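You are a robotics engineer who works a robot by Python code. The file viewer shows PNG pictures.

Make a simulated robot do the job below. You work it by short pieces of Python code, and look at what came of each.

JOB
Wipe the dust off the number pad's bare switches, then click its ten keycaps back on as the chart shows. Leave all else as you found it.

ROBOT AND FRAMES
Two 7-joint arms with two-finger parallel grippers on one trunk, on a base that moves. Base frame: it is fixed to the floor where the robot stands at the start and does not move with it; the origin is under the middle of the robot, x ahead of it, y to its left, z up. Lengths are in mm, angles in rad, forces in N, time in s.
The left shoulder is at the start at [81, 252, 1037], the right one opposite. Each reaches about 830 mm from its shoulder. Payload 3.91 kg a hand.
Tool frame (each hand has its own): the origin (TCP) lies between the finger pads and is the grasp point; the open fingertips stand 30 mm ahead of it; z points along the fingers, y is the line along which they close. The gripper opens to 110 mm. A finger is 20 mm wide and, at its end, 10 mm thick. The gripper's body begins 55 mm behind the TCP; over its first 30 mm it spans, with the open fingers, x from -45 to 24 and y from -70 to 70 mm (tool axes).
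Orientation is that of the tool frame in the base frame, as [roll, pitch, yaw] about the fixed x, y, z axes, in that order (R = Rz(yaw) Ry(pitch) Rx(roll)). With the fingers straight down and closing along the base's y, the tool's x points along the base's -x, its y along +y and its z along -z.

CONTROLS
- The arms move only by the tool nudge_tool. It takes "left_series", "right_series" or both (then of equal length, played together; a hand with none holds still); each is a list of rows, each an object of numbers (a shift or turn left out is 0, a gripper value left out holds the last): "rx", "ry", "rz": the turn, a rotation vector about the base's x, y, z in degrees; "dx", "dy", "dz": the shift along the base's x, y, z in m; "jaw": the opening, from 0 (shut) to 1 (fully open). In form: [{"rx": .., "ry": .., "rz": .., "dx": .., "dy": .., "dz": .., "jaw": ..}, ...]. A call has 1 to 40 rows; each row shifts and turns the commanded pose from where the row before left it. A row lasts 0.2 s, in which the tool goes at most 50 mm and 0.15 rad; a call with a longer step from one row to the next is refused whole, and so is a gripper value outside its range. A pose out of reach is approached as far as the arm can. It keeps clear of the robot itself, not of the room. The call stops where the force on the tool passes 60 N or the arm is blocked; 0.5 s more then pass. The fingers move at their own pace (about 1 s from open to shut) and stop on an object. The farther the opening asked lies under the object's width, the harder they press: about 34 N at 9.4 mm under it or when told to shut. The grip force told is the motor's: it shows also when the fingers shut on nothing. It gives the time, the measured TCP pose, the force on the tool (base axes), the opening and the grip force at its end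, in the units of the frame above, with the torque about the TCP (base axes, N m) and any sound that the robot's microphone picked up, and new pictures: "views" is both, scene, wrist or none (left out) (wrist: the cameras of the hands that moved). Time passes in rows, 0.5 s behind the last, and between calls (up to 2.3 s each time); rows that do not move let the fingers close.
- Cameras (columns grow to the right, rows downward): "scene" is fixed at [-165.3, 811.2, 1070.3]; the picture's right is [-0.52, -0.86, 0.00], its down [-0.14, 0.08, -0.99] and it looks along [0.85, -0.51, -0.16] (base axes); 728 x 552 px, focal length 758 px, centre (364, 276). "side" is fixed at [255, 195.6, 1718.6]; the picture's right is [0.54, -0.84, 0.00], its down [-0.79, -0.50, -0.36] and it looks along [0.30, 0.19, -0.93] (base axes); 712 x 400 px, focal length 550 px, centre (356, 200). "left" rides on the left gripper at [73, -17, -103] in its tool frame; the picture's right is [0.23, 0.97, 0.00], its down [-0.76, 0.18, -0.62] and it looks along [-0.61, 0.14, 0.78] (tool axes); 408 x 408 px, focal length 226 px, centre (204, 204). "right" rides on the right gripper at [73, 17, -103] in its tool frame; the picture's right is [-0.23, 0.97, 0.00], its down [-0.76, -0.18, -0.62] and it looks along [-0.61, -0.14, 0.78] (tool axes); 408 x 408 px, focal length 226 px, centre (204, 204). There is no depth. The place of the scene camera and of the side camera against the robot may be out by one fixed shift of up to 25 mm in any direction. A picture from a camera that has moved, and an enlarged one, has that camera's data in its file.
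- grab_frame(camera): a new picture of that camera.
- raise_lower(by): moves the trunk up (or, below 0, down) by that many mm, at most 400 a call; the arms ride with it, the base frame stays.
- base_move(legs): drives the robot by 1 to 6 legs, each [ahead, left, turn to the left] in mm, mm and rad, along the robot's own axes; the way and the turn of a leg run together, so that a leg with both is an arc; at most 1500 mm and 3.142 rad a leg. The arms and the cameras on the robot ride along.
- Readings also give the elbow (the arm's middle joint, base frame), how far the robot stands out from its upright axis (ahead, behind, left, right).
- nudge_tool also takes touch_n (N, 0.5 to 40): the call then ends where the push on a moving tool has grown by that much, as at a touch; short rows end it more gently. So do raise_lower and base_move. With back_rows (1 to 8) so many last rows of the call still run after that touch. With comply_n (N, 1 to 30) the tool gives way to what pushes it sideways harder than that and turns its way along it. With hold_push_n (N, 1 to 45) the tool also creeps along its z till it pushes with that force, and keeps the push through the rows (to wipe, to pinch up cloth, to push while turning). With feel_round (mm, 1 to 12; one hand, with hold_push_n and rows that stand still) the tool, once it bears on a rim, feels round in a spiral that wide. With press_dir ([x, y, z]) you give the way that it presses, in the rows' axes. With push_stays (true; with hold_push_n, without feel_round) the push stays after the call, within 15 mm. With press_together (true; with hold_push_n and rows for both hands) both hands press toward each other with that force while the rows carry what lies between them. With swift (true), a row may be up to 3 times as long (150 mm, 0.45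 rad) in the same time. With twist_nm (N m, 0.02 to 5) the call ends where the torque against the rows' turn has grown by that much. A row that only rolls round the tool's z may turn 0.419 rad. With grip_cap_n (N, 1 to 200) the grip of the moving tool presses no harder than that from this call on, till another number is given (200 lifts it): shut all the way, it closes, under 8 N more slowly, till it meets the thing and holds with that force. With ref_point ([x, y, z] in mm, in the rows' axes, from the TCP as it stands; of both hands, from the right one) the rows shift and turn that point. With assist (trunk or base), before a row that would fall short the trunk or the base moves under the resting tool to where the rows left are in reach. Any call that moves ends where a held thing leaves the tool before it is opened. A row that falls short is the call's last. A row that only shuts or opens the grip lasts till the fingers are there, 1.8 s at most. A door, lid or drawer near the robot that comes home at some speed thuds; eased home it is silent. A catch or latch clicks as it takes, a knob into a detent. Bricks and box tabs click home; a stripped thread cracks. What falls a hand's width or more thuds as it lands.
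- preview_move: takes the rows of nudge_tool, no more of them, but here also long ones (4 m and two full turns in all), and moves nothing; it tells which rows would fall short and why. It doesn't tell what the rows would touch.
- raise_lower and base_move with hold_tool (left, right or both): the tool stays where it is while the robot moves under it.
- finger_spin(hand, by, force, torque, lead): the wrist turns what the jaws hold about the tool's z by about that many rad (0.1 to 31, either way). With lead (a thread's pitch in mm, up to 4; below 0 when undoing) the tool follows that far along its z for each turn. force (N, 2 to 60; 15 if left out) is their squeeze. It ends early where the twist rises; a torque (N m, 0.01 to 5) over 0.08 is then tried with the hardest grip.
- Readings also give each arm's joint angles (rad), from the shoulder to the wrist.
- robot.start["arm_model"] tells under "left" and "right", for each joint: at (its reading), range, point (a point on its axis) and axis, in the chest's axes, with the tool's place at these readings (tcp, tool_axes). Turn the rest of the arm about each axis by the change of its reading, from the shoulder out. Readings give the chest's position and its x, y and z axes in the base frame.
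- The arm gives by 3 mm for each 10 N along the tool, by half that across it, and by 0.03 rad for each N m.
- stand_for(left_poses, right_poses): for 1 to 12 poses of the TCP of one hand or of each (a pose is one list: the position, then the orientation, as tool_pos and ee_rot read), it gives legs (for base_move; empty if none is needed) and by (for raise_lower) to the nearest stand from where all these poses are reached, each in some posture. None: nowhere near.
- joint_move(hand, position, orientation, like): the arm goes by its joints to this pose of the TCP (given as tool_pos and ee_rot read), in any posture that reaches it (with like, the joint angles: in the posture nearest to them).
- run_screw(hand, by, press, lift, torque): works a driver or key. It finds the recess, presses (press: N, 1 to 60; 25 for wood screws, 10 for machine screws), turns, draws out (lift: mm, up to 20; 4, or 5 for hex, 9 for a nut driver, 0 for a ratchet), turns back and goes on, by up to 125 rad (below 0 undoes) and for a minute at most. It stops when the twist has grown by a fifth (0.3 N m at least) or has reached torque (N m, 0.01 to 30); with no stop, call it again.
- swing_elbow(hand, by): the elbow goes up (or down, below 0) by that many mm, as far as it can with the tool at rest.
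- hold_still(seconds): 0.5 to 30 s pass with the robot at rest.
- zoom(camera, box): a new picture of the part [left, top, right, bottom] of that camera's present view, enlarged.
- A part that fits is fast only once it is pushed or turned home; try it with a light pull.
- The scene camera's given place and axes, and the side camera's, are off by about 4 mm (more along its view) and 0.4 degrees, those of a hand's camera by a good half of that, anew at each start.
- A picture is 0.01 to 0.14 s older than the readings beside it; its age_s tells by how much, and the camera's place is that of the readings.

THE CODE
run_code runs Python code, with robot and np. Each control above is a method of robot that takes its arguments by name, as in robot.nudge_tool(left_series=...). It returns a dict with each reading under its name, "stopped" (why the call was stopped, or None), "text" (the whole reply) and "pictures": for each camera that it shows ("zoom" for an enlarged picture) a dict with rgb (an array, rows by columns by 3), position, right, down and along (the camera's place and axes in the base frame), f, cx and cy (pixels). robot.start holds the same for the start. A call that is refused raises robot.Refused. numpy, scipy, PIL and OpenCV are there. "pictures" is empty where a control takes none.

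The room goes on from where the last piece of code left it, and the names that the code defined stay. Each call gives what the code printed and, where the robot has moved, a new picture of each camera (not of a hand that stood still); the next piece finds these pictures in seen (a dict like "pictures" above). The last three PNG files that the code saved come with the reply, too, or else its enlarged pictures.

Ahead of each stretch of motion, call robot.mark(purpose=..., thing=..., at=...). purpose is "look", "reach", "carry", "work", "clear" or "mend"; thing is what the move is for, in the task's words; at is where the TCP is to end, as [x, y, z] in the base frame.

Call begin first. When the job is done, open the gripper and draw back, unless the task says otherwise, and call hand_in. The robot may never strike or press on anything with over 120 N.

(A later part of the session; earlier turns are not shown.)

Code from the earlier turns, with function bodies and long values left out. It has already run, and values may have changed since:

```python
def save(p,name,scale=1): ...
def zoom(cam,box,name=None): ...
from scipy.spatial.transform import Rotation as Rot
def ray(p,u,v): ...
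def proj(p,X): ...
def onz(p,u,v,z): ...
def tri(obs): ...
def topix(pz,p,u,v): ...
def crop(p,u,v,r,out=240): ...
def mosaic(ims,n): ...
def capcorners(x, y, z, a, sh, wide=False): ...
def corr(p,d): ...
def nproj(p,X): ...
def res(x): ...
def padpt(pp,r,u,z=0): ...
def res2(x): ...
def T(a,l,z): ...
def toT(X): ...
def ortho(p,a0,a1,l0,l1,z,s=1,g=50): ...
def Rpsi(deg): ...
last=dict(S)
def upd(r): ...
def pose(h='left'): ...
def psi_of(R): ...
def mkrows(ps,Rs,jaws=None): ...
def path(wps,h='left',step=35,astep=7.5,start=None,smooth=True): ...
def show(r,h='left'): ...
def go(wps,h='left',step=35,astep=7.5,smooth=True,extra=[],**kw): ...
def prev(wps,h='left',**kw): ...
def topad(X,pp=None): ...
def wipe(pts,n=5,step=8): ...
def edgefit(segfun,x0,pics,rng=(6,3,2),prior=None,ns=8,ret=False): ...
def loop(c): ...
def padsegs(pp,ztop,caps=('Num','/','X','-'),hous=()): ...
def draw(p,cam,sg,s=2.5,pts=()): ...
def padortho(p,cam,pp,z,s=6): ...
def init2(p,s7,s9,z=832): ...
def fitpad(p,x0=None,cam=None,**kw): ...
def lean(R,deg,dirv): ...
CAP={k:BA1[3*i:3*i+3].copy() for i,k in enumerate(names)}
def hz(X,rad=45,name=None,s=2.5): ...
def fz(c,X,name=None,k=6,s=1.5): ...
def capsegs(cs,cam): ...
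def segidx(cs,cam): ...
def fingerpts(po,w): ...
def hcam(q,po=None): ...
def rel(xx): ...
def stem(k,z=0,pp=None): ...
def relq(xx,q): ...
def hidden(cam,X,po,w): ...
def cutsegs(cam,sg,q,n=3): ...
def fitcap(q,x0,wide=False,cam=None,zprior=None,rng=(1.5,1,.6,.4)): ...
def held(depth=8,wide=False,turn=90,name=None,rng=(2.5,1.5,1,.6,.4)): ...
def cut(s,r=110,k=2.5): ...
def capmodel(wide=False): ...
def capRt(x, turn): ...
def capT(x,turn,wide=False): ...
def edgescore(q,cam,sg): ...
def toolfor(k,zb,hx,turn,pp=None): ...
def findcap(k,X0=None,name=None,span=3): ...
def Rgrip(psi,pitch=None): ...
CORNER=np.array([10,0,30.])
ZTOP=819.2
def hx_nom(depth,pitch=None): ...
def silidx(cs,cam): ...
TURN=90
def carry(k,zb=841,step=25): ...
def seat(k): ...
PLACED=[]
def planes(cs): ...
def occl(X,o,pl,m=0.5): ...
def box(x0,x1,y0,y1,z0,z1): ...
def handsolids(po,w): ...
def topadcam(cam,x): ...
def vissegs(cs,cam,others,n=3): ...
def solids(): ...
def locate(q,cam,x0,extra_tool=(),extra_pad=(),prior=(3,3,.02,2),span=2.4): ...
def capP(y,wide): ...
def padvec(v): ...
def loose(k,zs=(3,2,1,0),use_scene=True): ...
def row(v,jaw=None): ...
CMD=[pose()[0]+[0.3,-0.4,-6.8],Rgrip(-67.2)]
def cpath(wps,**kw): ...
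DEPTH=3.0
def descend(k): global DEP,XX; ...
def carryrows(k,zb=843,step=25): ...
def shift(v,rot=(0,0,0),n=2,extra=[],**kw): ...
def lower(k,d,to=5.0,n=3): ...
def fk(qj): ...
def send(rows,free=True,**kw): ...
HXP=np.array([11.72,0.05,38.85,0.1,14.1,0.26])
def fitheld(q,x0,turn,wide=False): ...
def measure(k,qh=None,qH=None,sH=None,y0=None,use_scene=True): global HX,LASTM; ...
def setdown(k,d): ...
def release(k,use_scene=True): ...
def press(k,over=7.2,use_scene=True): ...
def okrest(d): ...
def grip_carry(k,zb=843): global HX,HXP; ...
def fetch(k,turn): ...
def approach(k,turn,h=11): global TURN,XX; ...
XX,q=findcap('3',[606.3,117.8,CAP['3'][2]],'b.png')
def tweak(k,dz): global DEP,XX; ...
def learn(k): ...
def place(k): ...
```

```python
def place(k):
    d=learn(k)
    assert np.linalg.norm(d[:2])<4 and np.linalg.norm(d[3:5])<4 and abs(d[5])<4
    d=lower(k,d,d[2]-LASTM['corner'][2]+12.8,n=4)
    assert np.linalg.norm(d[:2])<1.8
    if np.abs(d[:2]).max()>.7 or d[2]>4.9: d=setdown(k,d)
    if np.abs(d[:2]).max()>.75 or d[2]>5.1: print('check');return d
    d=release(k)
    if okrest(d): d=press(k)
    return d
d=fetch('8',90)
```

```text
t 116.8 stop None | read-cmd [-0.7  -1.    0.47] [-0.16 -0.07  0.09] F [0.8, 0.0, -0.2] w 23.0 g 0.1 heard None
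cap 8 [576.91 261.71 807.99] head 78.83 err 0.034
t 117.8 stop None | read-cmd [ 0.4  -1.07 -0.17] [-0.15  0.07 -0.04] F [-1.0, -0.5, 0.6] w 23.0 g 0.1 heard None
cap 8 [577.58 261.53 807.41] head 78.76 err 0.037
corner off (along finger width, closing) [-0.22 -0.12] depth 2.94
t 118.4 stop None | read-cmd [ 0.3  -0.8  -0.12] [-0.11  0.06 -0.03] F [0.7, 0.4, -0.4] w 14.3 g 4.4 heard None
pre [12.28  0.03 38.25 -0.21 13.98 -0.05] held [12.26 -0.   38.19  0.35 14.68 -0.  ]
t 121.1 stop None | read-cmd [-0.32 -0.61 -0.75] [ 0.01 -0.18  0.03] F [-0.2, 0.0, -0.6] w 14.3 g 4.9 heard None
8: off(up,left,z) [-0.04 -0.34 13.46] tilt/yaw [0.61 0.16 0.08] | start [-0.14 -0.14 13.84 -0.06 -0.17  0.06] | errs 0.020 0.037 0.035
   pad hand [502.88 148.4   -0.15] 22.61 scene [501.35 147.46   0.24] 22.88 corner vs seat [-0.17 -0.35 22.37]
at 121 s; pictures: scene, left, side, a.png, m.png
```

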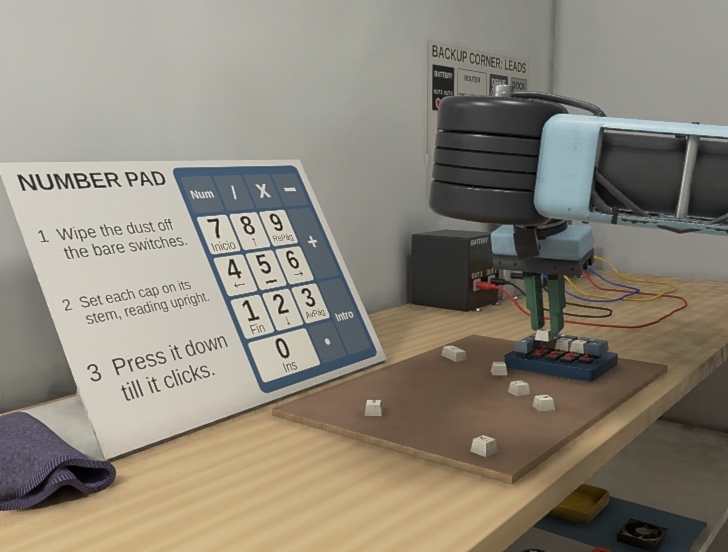

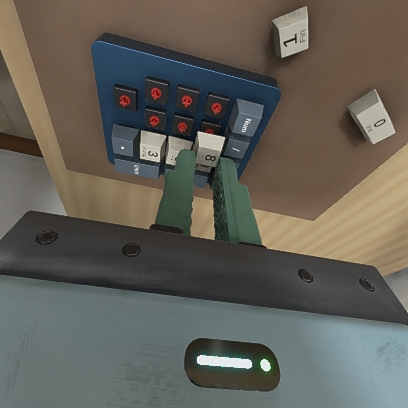

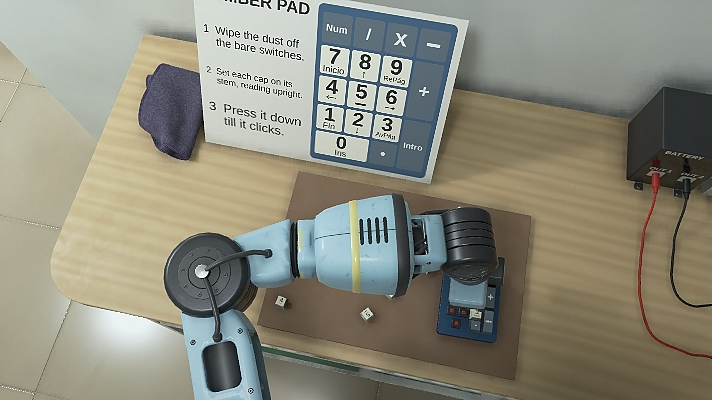

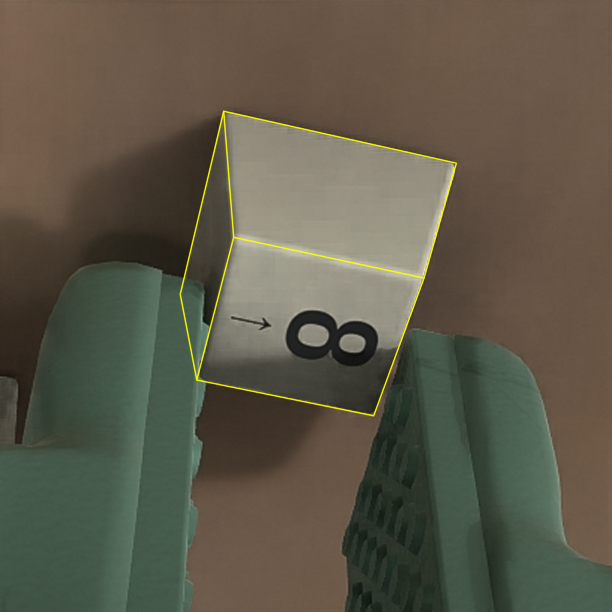

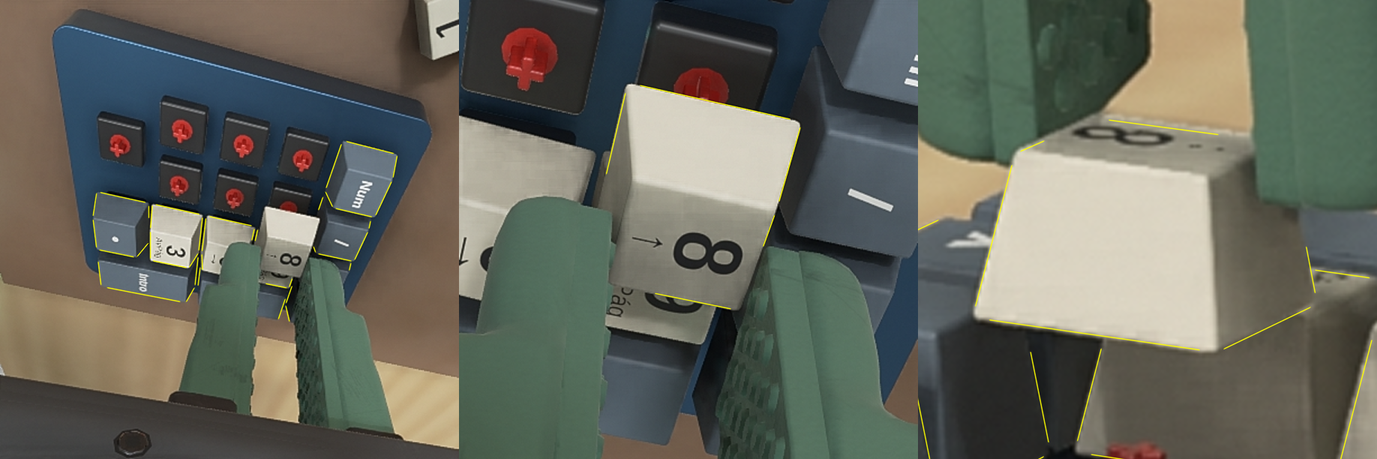

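```python
import shutil
d=place('8');shutil.copy('m.png','b.png')
if '8' in PLACED: d=fetch('5',0)
```

```text
8: off(up,left,z) [-0.04 -0.36 13.43] tilt/yaw [0.72 0.15 0.06] | start [-0.04 -0.35 13.46 -0.06 -0.17  0.05] | errs 0.033 0.038 0.030
   pad hand [502.88 148.4   -0.14] 22.61 scene [501.35 147.46   0.24] 22.88 corner vs seat [-0.16 -0.36 22.36]
t 122.2 stop None | read-cmd [2.07 0.   0.8 ] [-0.08 -0.37  0.18] F [0.4, -0.5, 0.0] w 14.3 g 4.9 heard None
8: off(up,left,z) [0.58 0.   4.67] tilt/yaw [-1.01 -0.4   0.19] | start [ 0.54  0.15  4.6  -0.23 -0.35  0.2 ] | errs 0.031 0.038 0.021
   pad hand [504.89 148.46   0.48] 22.56 scene [501.36 147.46   0.24] 22.87 corner vs seat [ 0.38  0.17 13.53]
t 123.2 stop None | read-cmd [-0.45 -0.48  0.03] [-0.06 -0.27  0.14] F [0.5, -0.1, 0.4] w 18.4 g 0.0 heard None
8: off(up,left,z) [0.25 0.02 1.28] tilt/yaw [-0.07 -0.12  0.26] | start [ 0.3 -0.   1.2  0.   0.   0. ] | errs 0.024 0.039 0.019
   pad hand [503.27 148.61   0.21] 22.55 scene [501.35 147.46   0.25] 22.86 corner vs seat [-0.47 -0.39 15.71]
t 124.8 stop None | read-cmd [ 0.57 -0.76  7.29] [-0.14 -0.43 -0.03] F [-0.1, 0.7, 13.3] w 0.0 g 23.7 heard snap
8: off(up,left,z) [ 0.05 -0.02 -0.11] tilt/yaw [0.97 0.08 0.01] | start [ 0. -0.  0.  0.  0.  0.] | errs 0.032 0.038 0.016
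   pad hand [504.19 148.25   0.28] 22.51 scene [501.36 147.46   0.23] 22.86 corner vs seat [-0.41 -0.49 12.02]
PLACED ['6', '9', '3', '8']
t 127.2 stop None | read-cmd [-0.39  0.66  0.47] [0.08 0.01 0.01] F [-0.4, 1.1, 0.6] w 22.7 g 0.0 heard None
cap 5 [403.25 270.94 808.26] head -109.48 err 0.052
t 128.3 stop None | read-cmd [-0.43 -0.39  1.17] [ 0.02 -0.11 -0.06] F [0.1, 0.0, -0.5] w 22.7 g 0.1 heard None
cap 5 [402.63 270.83 808.8 ] head -109.64 err 0.037
corner off (along finger width, closing) [-0.57  0.79] depth 2.73
t 128.8 stop None | read-cmd [-0.22 -0.19  0.88] [ 0.02 -0.08 -0.05] F [0.2, 1.2, -0.1] w 14.4 g 4.5 heard None
pre [12.66  0.03 38.38  0.1  13.92  0.07] held [12.66  0.15 38.4  -0.7  16.87  0.82]
t 133.7 stop None | read-cmd [ 0.59 -0.09 -0.01] [ 0.24  0.1  -0.15] F [-0.1, 0.7, 0.6] w 14.4 g 5.2 heard None
5: off(up,left,z) [ 0.67  0.58 14.24] tilt/yaw [ 0.59  0.17 -0.14] | start [ 0.35  0.42 14.32  0.26  0.   -0.12] | errs 0.040 0.038 0.030
   pad hand [503.35 148.36   0.12] 22.60 scene [501.36 147.47   0.25] 22.84 corner vs seat [ 0.92  0.36 23.1 ]
at 134 s; pictures: scene, left, side, b.png, a.png, m.png
```

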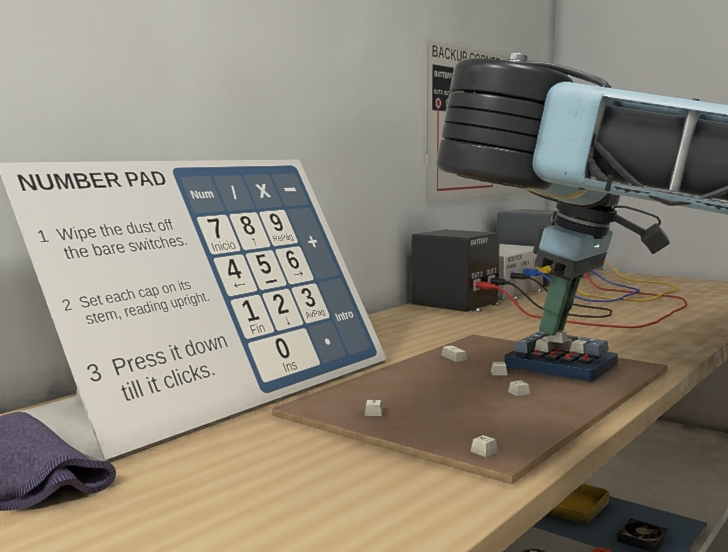

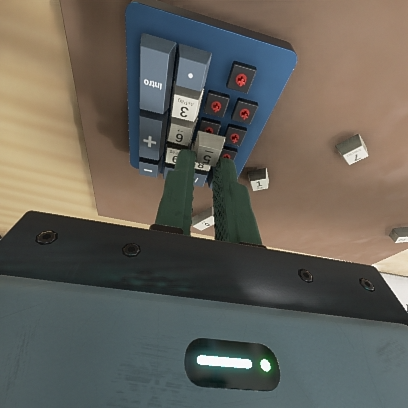

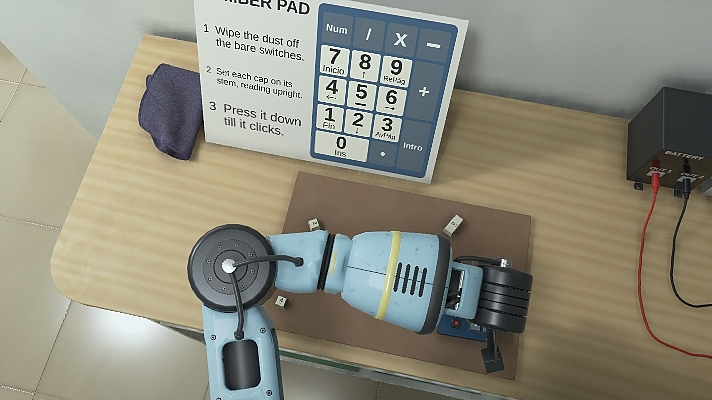

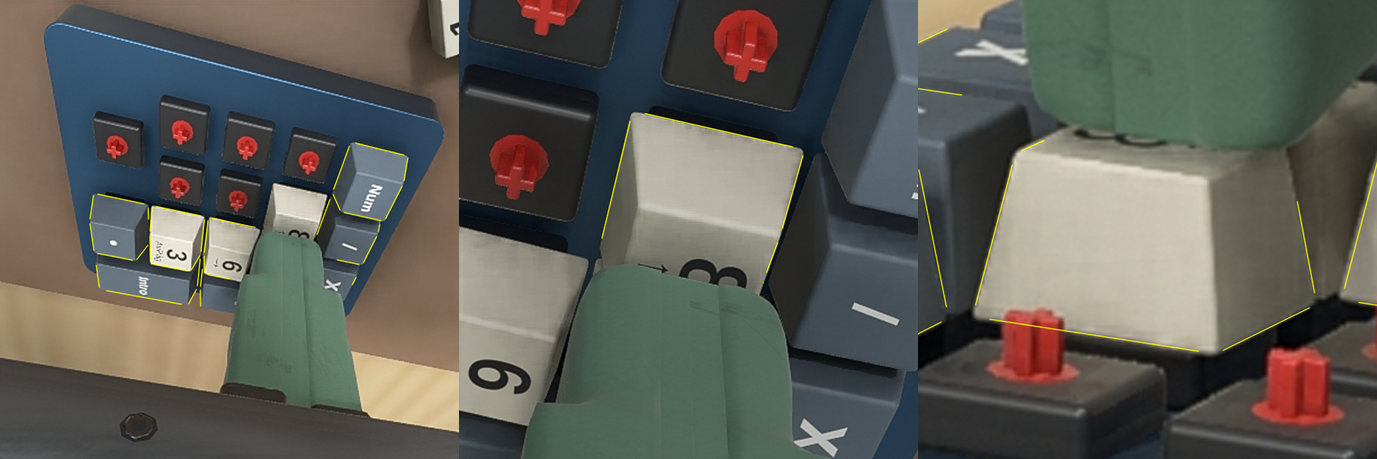

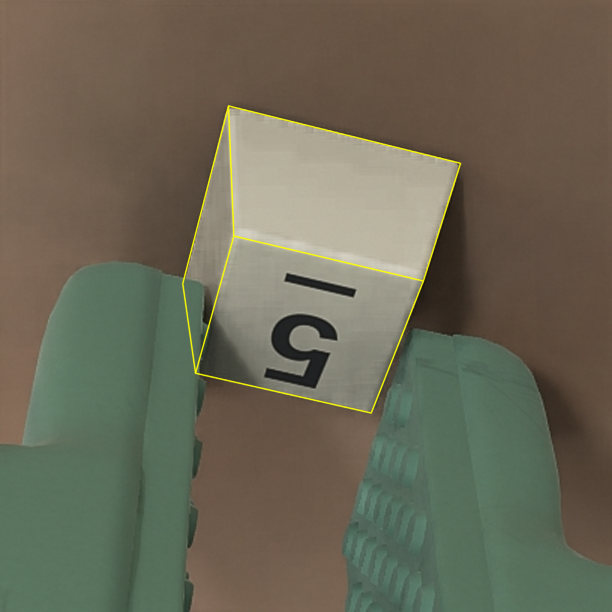

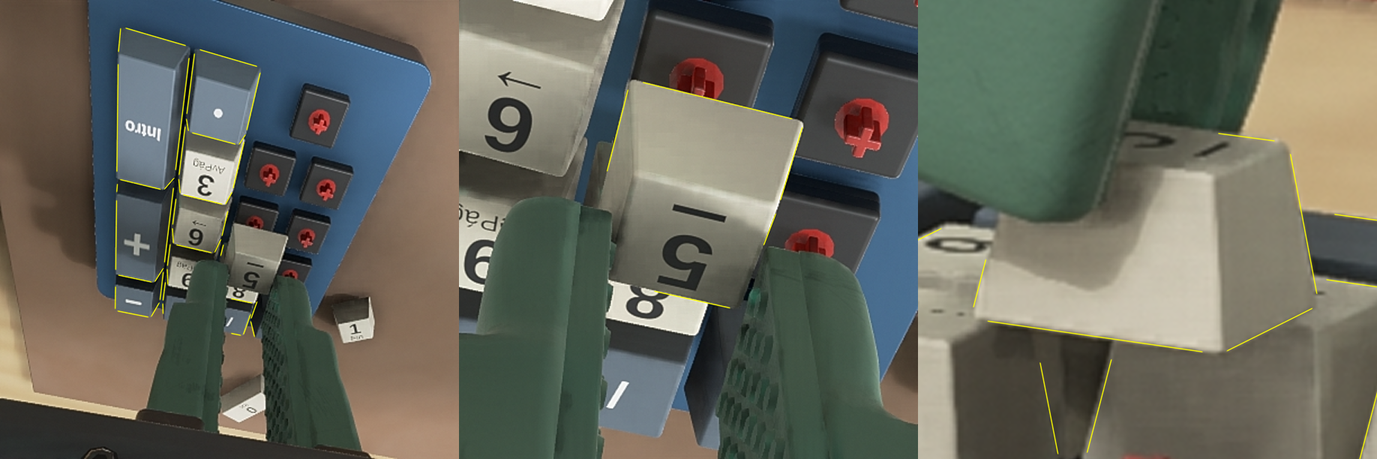

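```python
d=place('5');shutil.copy('m.png','b.png')
if '5' in PLACED: d=fetch('2',0)
```

```text
5: off(up,left,z) [ 0.67  0.58 14.24] tilt/yaw [ 0.58  0.15 -0.14] | start [ 0.66  0.58 14.25  0.26  0.   -0.12] | errs 0.041 0.038 0.031
   pad hand [503.36 148.36   0.11] 22.60 scene [501.36 147.47   0.25] 22.83 corner vs seat [ 0.91  0.36 23.11]
t 134.8 stop None | read-cmd [ 0.24  0.42 -0.79] [0.15 0.13 0.26] F [0.1, 1.0, 0.4] w 14.4 g 4.5 heard None
5: off(up,left,z) [ 0.03 -0.05  3.16] tilt/yaw [0.67 0.25 0.31] | start [ 0.08 -0.04  3.13  0.26  0.06  0.37] | errs 0.036 0.036 0.021
   pad hand [503.03 148.83   0.12] 22.62 scene [501.36 147.44   0.23] 22.82 corner vs seat [ 0.33 -0.26 12.  ]
t 135.9 stop None | read-cmd [ 0.66  0.04 -0.89] [0.12 0.1  0.2 ] F [0.0, 0.6, 0.5] w 18.3 g 0.0 heard None
5: off(up,left,z) [ 0.01 -0.03  1.24] tilt/yaw [-0.34 -0.03  0.46] | start [-0.  -0.   1.2  0.   0.   0. ] | errs 0.038 0.037 0.015
   pad hand [503.4  149.     0.17] 22.74 scene [501.38 147.19   0.27] 22.91 corner vs seat [ 0.03 -0.55 15.65]
t 137.6 stop None | read-cmd [ 0.3  -1.27  7.15] [ 0.05 -0.26  0.11] F [-0.9, 2.5, 14.4] w 0.1 g 24.0 heard snap
5: off(up,left,z) [ 0.01 -0.01  0.06] tilt/yaw [-0.09 -0.14  0.38] | start [-0. -0.  0.  0.  0.  0.] | errs 0.035 0.038 0.018
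   pad hand [503.38 147.76   0.76] 22.60 scene [501.4  147.16   0.25] 22.90 corner vs seat [ 0.01 -0.62 12.05]
PLACED ['6', '9', '3', '8', '5']
t 140.8 stop None | read-cmd [ 0.01  0.22 -2.43] [-0.14  0.05 -0.12] F [0.0, -0.3, 0.7] w 23.1 g 0.2 heard None
cap 2 [482.61 430.9  807.13] head -35.72 err 0.034
t 141.7 stop None | read-cmd [ 0.18 -1.08  0.52] [-0.01 -0.02  0.21] F [0.2, 0.1, -0.2] w 23.1 g 0.0 heard None
cap 2 [482.93 430.03 809.23] head -35.80 err 0.037
corner off (along finger width, closing) [-0.1  -0.35] depth 2.76
t 142.5 stop None | read-cmd [ 0.04 -0.81  0.39] [-0.01 -0.02  0.16] F [0.1, 0.1, 0.5] w 14.5 g 4.3 heard None
pre [12.22  0.03 38.46  0.01 14.04  0.36] held [12.03 -0.11 38.52  1.39 14.61  0.79]
t 145.9 stop None | read-cmd [ 0.17 -0.16 -1.48] [-0.3   0.12 -0.03] F [0.5, -1.1, -0.3] w 14.5 g 4.3 heard None
2: off(up,left,z) [ 0.1   0.61 12.44] tilt/yaw [-1.59  0.54 -0.17] | start [-0.13  0.68 12.62 -0.23  0.23 -0.1 ] | errs 0.038 0.049 0.028
   pad hand [503.46 147.87   0.36] 22.71 scene [501.38 147.21   0.29] 22.91 corner vs seat [-0.09  0.7  21.37]
at 146 s; pictures: scene, left, side, b.png, a.png, m.png
```

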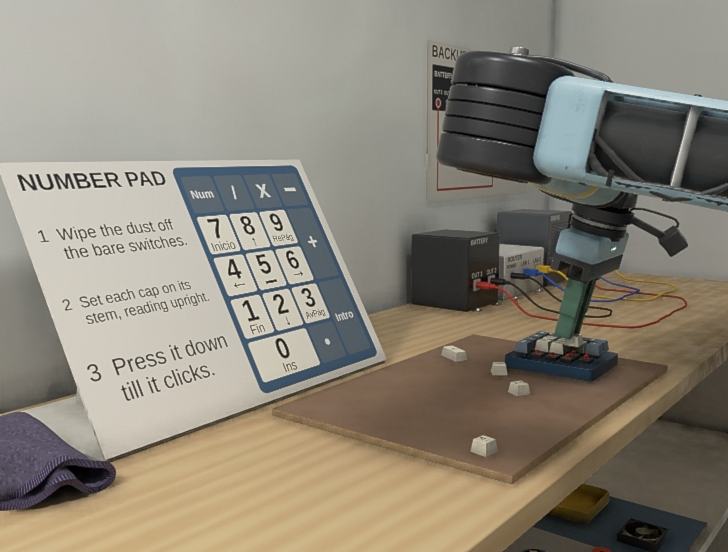

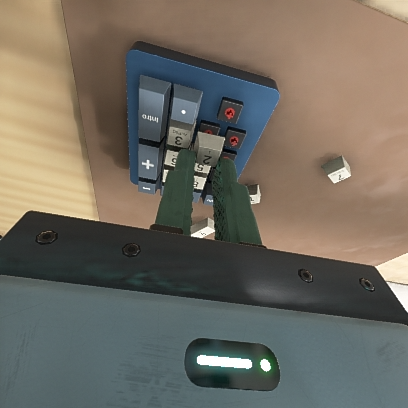

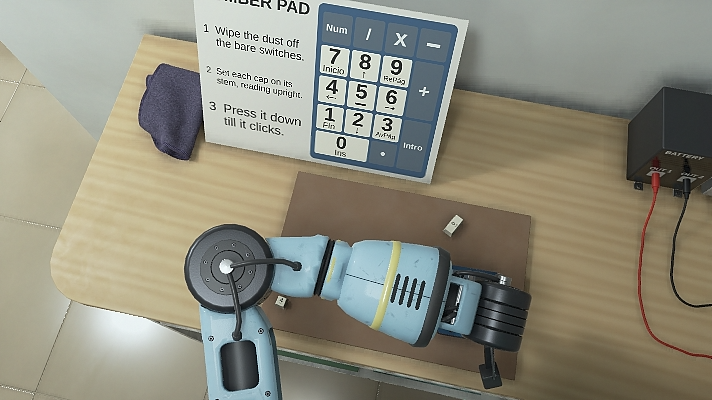

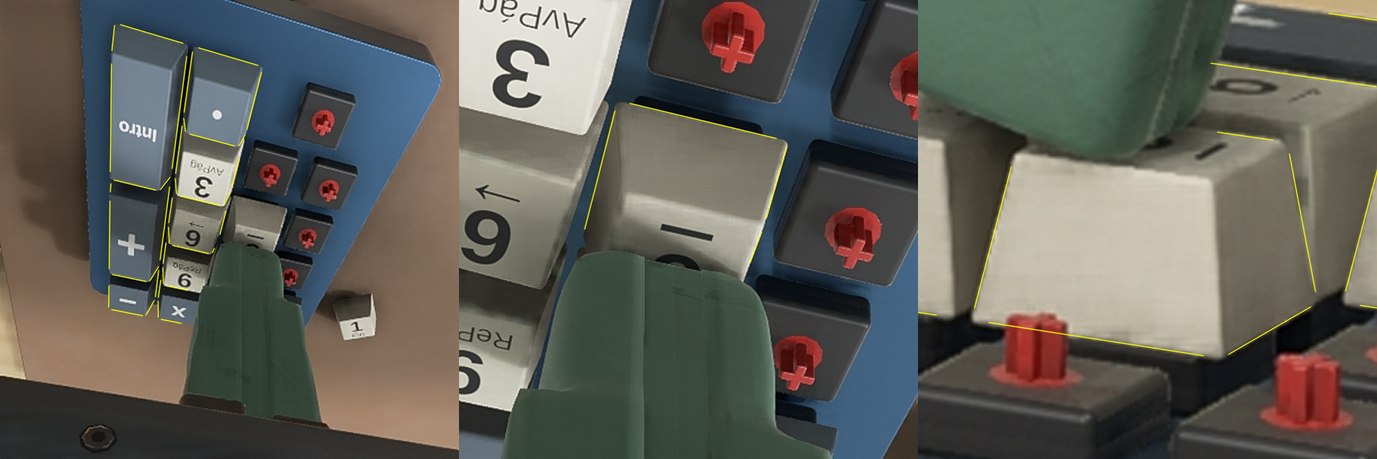

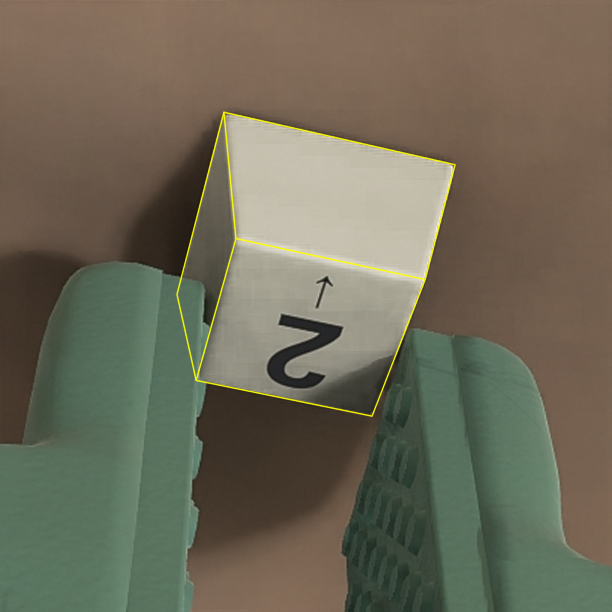

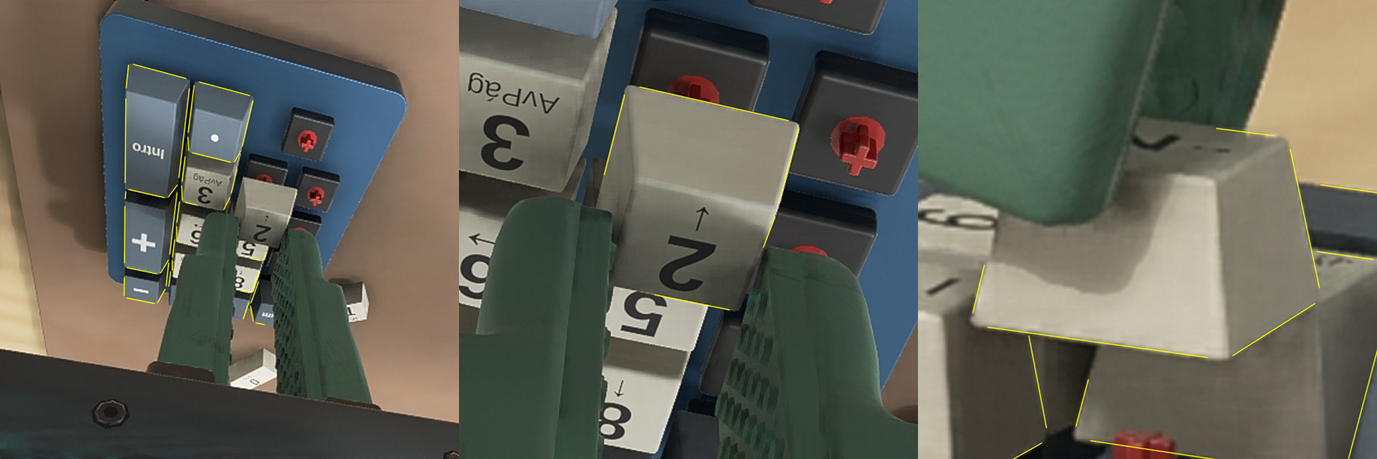

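```python
PS=LASTM['xs'].copy()
def place(k):
    global PS
    d=learn(k);PS=LASTM['xs'].copy()
    assert np.linalg.norm(d[:2])<4 and np.linalg.norm(d[3:5])<4 and abs(d[5])<4
    d=lower(k,d,d[2]-LASTM['corner'][2]+13.05,n=4)
    assert np.linalg.norm(d[:2])<1.8
    if np.abs(d[:2]).max()>.7 or d[2]>5.1: d=setdown(k,d)
    if np.abs(d[:2]).max()>.75 or d[2]>5.1: print('check');return d
    d=release(k)
    if okrest(d): d=press(k)
    return d
d=place('2');shutil.copy('m.png','b.png')
if '2' in PLACED: d=fetch('7',90)
```

```text
2: off(up,left,z) [ 0.11  0.62 12.43] tilt/yaw [-1.59  0.54 -0.18] | start [ 0.1   0.62 12.44 -0.23  0.23 -0.11] | errs 0.039 0.047 0.017
   pad hand [503.46 147.87   0.36] 22.71 scene [501.37 147.2    0.29] 22.93 corner vs seat [-0.1   0.7  21.37]
t 147.2 stop None | read-cmd [-0.91  0.39  0.61] [-0.27  0.07 -0.32] F [-0.4, -1.0, -0.5] w 14.5 g 4.1 heard None
2: off(up,left,z) [-0.48 -0.    5.14] tilt/yaw [-1.98  0.24 -0.26] | start [-0.51  0.02  5.07 -0.28  0.23 -0.24] | errs 0.040 0.039 0.016
   pad hand [502.92 148.53   1.11] 22.71 scene [501.37 147.2    0.28] 22.90 corner vs seat [-0.72  0.12 14.02]
t 147.8 stop None | read-cmd [-0.23  1.64 -1.42] [-0.21  0.05 -0.24] F [0.2, -0.7, -0.3] w 14.5 g 4.8 heard None
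2: off(up,left,z) [0.26 0.76 3.72] tilt/yaw [-1.72  0.26 -0.19] | start [ 0.22  0.76  3.68 -0.28  0.23 -0.2 ] | errs 0.040 0.038 0.017
   pad hand [503.33 149.06  -0.89] 22.67 scene [501.36 147.21   0.28] 22.90 corner vs seat [ 0.01  0.85 12.62]
check
at 148 s; pictures: scene, left, side, m.png, b.png
```

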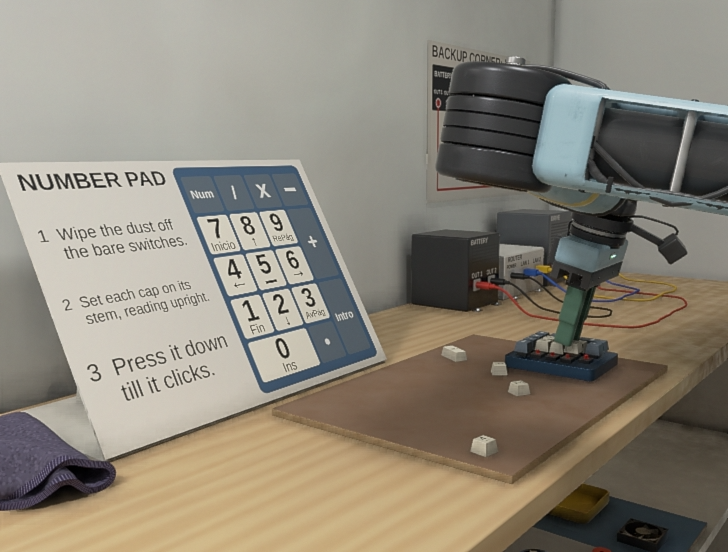

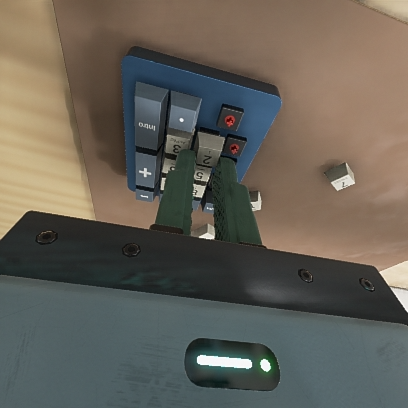

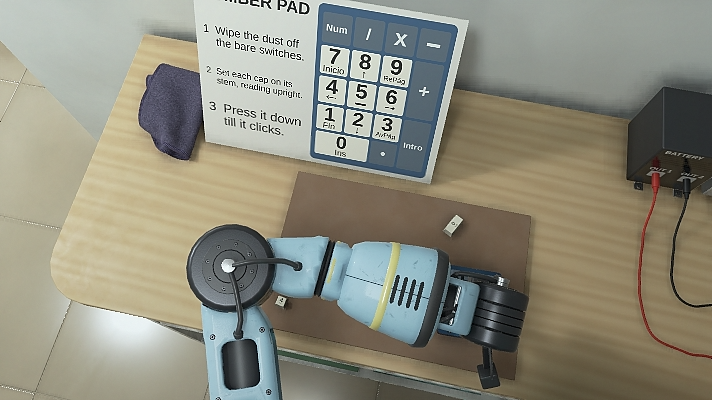

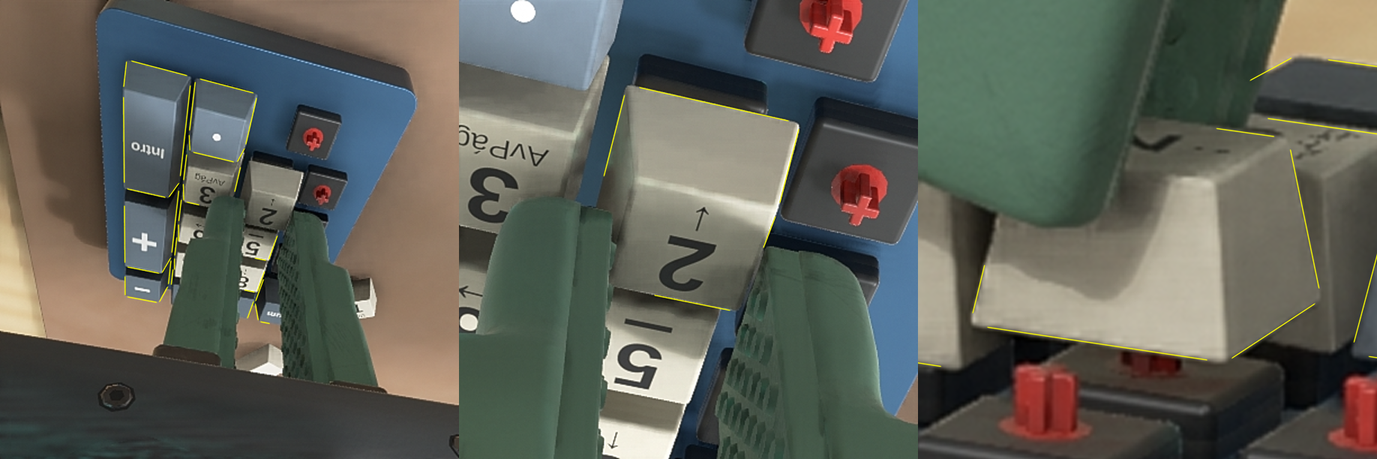

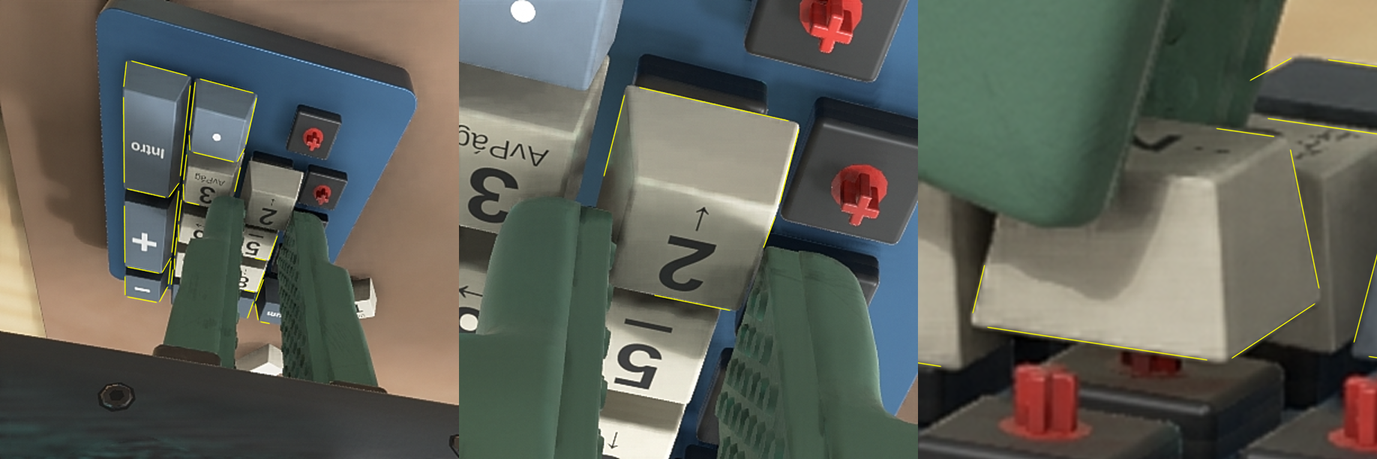

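```python
def finish(k,d):
    if np.abs(d[:2]).max()>.7:
        shift([-d[0]*.7,-d[1]*.7,0],n=1);d=measure(k)
    if np.abs(d[:2]).max()>.8 or d[2]>5.2: print('check');return d
    d=release(k)
    if okrest(d): d=press(k)
    return d
d=finish('2',d);shutil.copy('m.png','b.png')
if '2' in PLACED: d=fetch('7',90)
```

```text
t 148.4 stop None | read-cmd [ 0.59 -0.01 -0.17] [-0.15  0.04 -0.18] F [0.3, -0.2, -0.1] w 14.5 g 4.6 heard None
2: off(up,left,z) [ 0.41 -0.43  3.42] tilt/yaw [-1.63  0.32 -0.2 ] | start [ 0.38 -0.44  3.37 -0.28  0.23 -0.25] | errs 0.042 0.038 0.016
   pad hand [503.51 148.32   0.32] 22.72 scene [501.36 147.2    0.28] 22.91 corner vs seat [ 0.17 -0.35 12.31]
t 149.4 stop None | read-cmd [ 1.05 -0.08 -0.61] [-0.01  0.07  0.29] F [0.0, 0.2, 0.7] w 18.3 g 0.0 heard None
2: off(up,left,z) [ 0.05 -0.04  1.22] tilt/yaw [-0.23 -0.1  -0.11] | start [ 0.  -0.   1.2  0.   0.   0. ] | errs 0.037 0.048 0.015
   pad hand [504.   148.65   0.02] 22.70 scene [501.37 147.21   0.29] 22.92 corner vs seat [ 0.   -0.49 15.81]
t 151.0 stop None | read-cmd [ 0.29 -0.16  7.71] [-0.01 -0.51  0.28] F [-1.4, 2.0, 15.8] w 0.0 g 24.1 heard snap
2: off(up,left,z) [ 0.05 -0.05 -0.  ] tilt/yaw [-0.14 -0.08 -0.22] | start [ 0. -0.  0.  0.  0.  0.] | errs 0.031 0.041 0.028
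   pad hand [504.61 148.08   1.12] 22.63 scene [501.36 147.2    0.28] 22.86 corner vs seat [-0.55  0.23 11.89]
PLACED ['6', '9', '3', '8', '5', '2']
t 153.0 stop None | read-cmd [-0.34 -0.76 -1.13] [-0.07 -0.26 -0.09] F [0.6, -0.5, -1.2] w 22.9 g 0.0 heard None
cap 7 [453.91 257.09 806.88] head 81.52 err 0.037
t 154.1 stop None | read-cmd [-1.14  0.56 -0.26] [ 0.13 -0.16 -0.17] F [0.3, -0.1, 0.3] w 22.9 g 0.0 heard None
cap 7 [453.31 258.28 807.27] head 81.52 err 0.034
corner off (along finger width, closing) [ 0.3 -0. ] depth 2.80
t 154.6 stop None | read-cmd [-0.86  0.52 -0.1 ] [-0.08 -0.15 -0.06] F [-0.3, -0.5, 1.3] w 14.3 g 4.5 heard None
pre [11.84  0.03 38.5   0.13 14.21 -0.12] held [11.79  0.2  38.39 -1.01 16.09 -0.17]
t 157.5 stop None | read-cmd [ 1.1  -1.1   0.23] [-0.2   0.04 -0.05] F [-0.6, 0.0, -0.4] w 14.3 g 4.6 heard None
7: off(up,left,z) [ 0.63 -0.61 14.36] tilt/yaw [ 0.66 -0.63 -0.1 ] | start [ 0.39 -0.33 14.66 -0.17  0.12 -0.08] | errs 0.030 0.052 0.038
   pad hand [503.6  147.71   0.01] 22.66 scene [501.39 147.19   0.31] 22.99 corner vs seat [ 0.35  0.01 23.3 ]
at 157 s; pictures: scene, left, side, b.png, a.png, m.png
```

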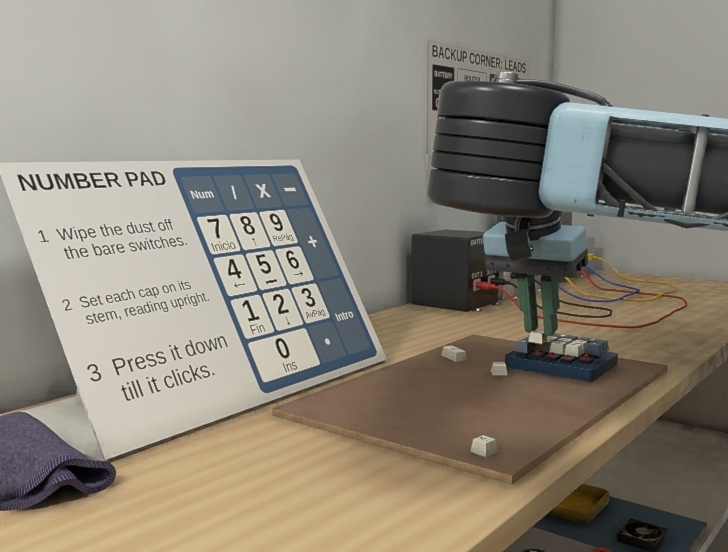

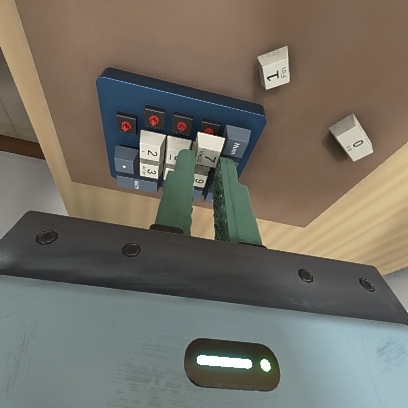

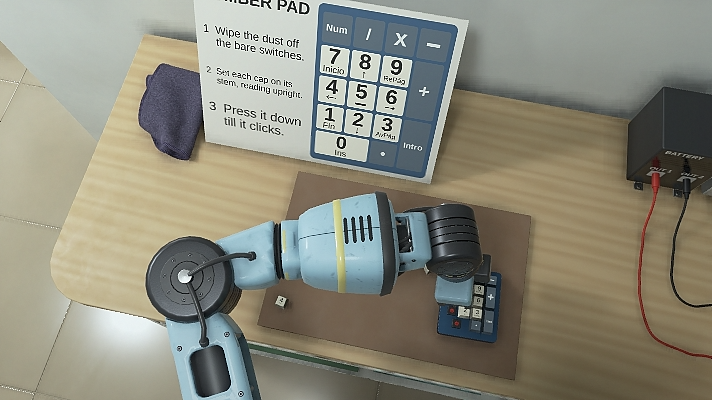

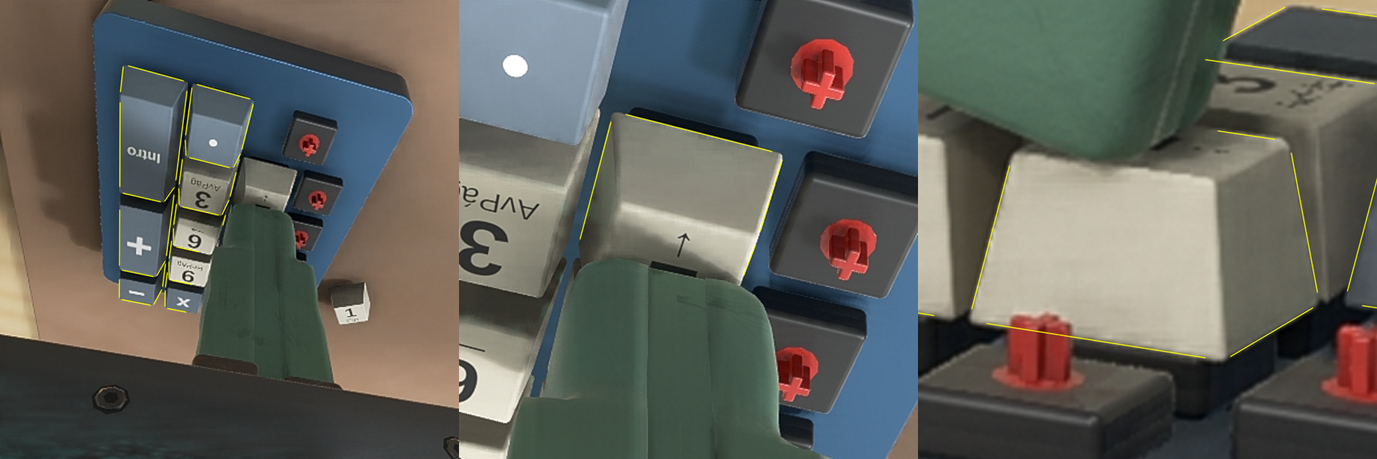

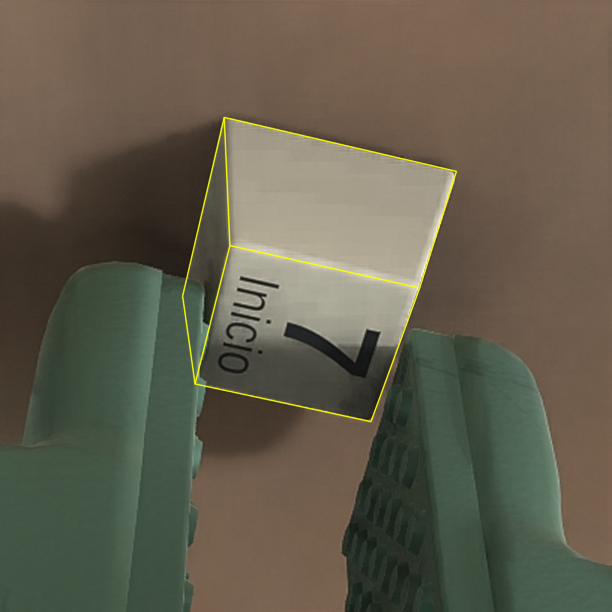

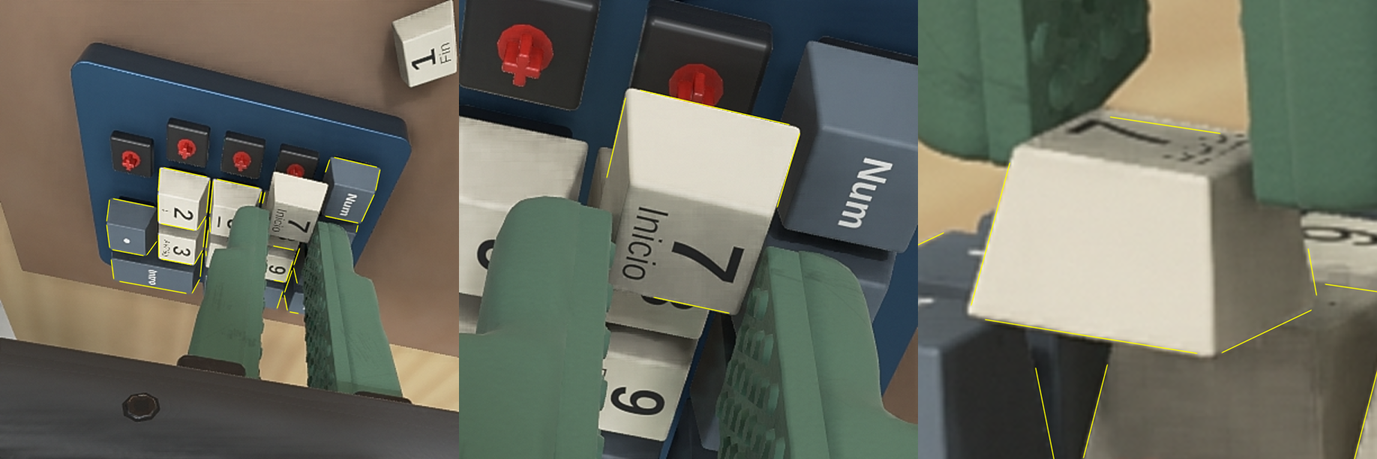

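```python
def place(k):
    d=learn(k)
    assert np.linalg.norm(d[:2])<4 and np.linalg.norm(d[3:5])<4 and abs(d[5])<4
    d=lower(k,d,d[2]-LASTM['corner'][2]+13.0,n=4)
    assert np.linalg.norm(d[:2])<1.8
    if d[2]>5.2: d=setdown(k,d)
    return finish(k,d)
d=place('7');shutil.copy('m.png','b.png')
if '7' in PLACED: d=fetch('4',90)
```

```text
7: off(up,left,z) [ 0.64 -0.62 14.35] tilt/yaw [ 0.59 -0.65 -0.06] | start [ 0.62 -0.61 14.36 -0.17  0.12 -0.08] | errs 0.029 0.051 0.031
   pad hand [503.6  147.71   0.01] 22.65 scene [501.39 147.19   0.31] 22.99 corner vs seat [ 0.35  0.01 23.29]
t 158.8 stop None | read-cmd [0.95 0.05 0.37] [-0.11 -0.07  0.05] F [-0.2, 0.7, 0.1] w 14.3 g 4.4 heard None
7: off(up,left,z) [-0.12  0.07  4.16] tilt/yaw [-0.85 -1.6  -0.08] | start [-0.15  0.2   4.1  -0.17  0.01  0.05] | errs 0.027 0.052 0.032
   pad hand [504.02 148.48   0.17] 22.68 scene [501.4  147.2    0.31] 22.96 corner vs seat [-0.45  0.83 13.04]
t 159.7 stop None | read-cmd [-0.5   0.55  0.61] [-0.08 -0.05  0.04] F [-0.1, 0.1, 0.2] w 18.3 g 0.1 heard None
7: off(up,left,z) [0.09 0.03 1.21] tilt/yaw [-0.77 -0.08  0.24] | start [0.  0.3 1.5 0.  0.  0. ] | errs 0.032 0.052 0.017
   pad hand [503.38 148.59   0.54] 22.65 scene [501.41 147.19   0.32] 22.91 corner vs seat [-0.52  0.85 15.97]
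t 161.4 stop None | read-cmd [-0.38 -0.29  7.68] [-0.06 -0.34  0.1 ] F [-1.0, 2.2, 13.9] w 0.0 g 24.3 heard snap
7: off(up,left,z) [ 0.06 -0.11 -0.12] tilt/yaw [0.41 0.17 0.04] | start [0. 0. 0. 0. 0. 0.] | errs 0.030 0.050 0.028
   pad hand [503.34 148.     0.51] 22.68 scene [501.4  147.19   0.3 ] 22.95 corner vs seat [-0.36  0.66 12.09]
PLACED ['6', '9', '3', '8', '5', '2', '7']
t 164.6 stop None | read-cmd [ 0.71 -0.3  -0.53] [-0.09 -0.05  0.45] F [-0.4, -0.5, -0.5] w 23.1 g 0.0 heard None
cap 4 [344.7  400.86 807.79] head 11.70 err 0.032
t 165.5 stop None | read-cmd [ 0.07 -1.23  1.28] [-0.01 -0.03  0.05] F [0.2, 0.2, 0.2] w 23.1 g 0.1 heard None
cap 4 [343.83 399.31 808.73] head 11.62 err 0.036
corner off (along finger width, closing) [0.48 0.51] depth 2.26
t 166.0 stop None | read-cmd [-0.05 -0.83  0.96] [-0.01 -0.02  0.03] F [0.7, -0.4, 0.1] w 14.5 g 4.4 heard None
pre [11.77  0.03 39.08  0.01 14.04 -0.2 ] held [11.63  0.16 39.07 -0.58 14.71  0.24]
t 169.3 stop None | read-cmd [-1.58 -0.85 -1.45] [ 0.06 -0.15  0.04] F [-0.1, 0.1, 0.2] w 14.1 g 4.1 heard None
4: off(up,left,z) [-1.05  0.23 13.25] tilt/yaw [-0.13 -0.82  0.05] | start [-1.17  0.29 13.19  0.   -0.16  0.08] | errs 0.020 0.049 0.024
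   pad hand [502.71 148.17  -0.19] 22.59 scene [501.4  147.21   0.3 ] 22.83 corner vs seat [-1.23  0.84 22.41]
at 169 s; pictures: scene, left, side, b.png, a.png, m.png
```

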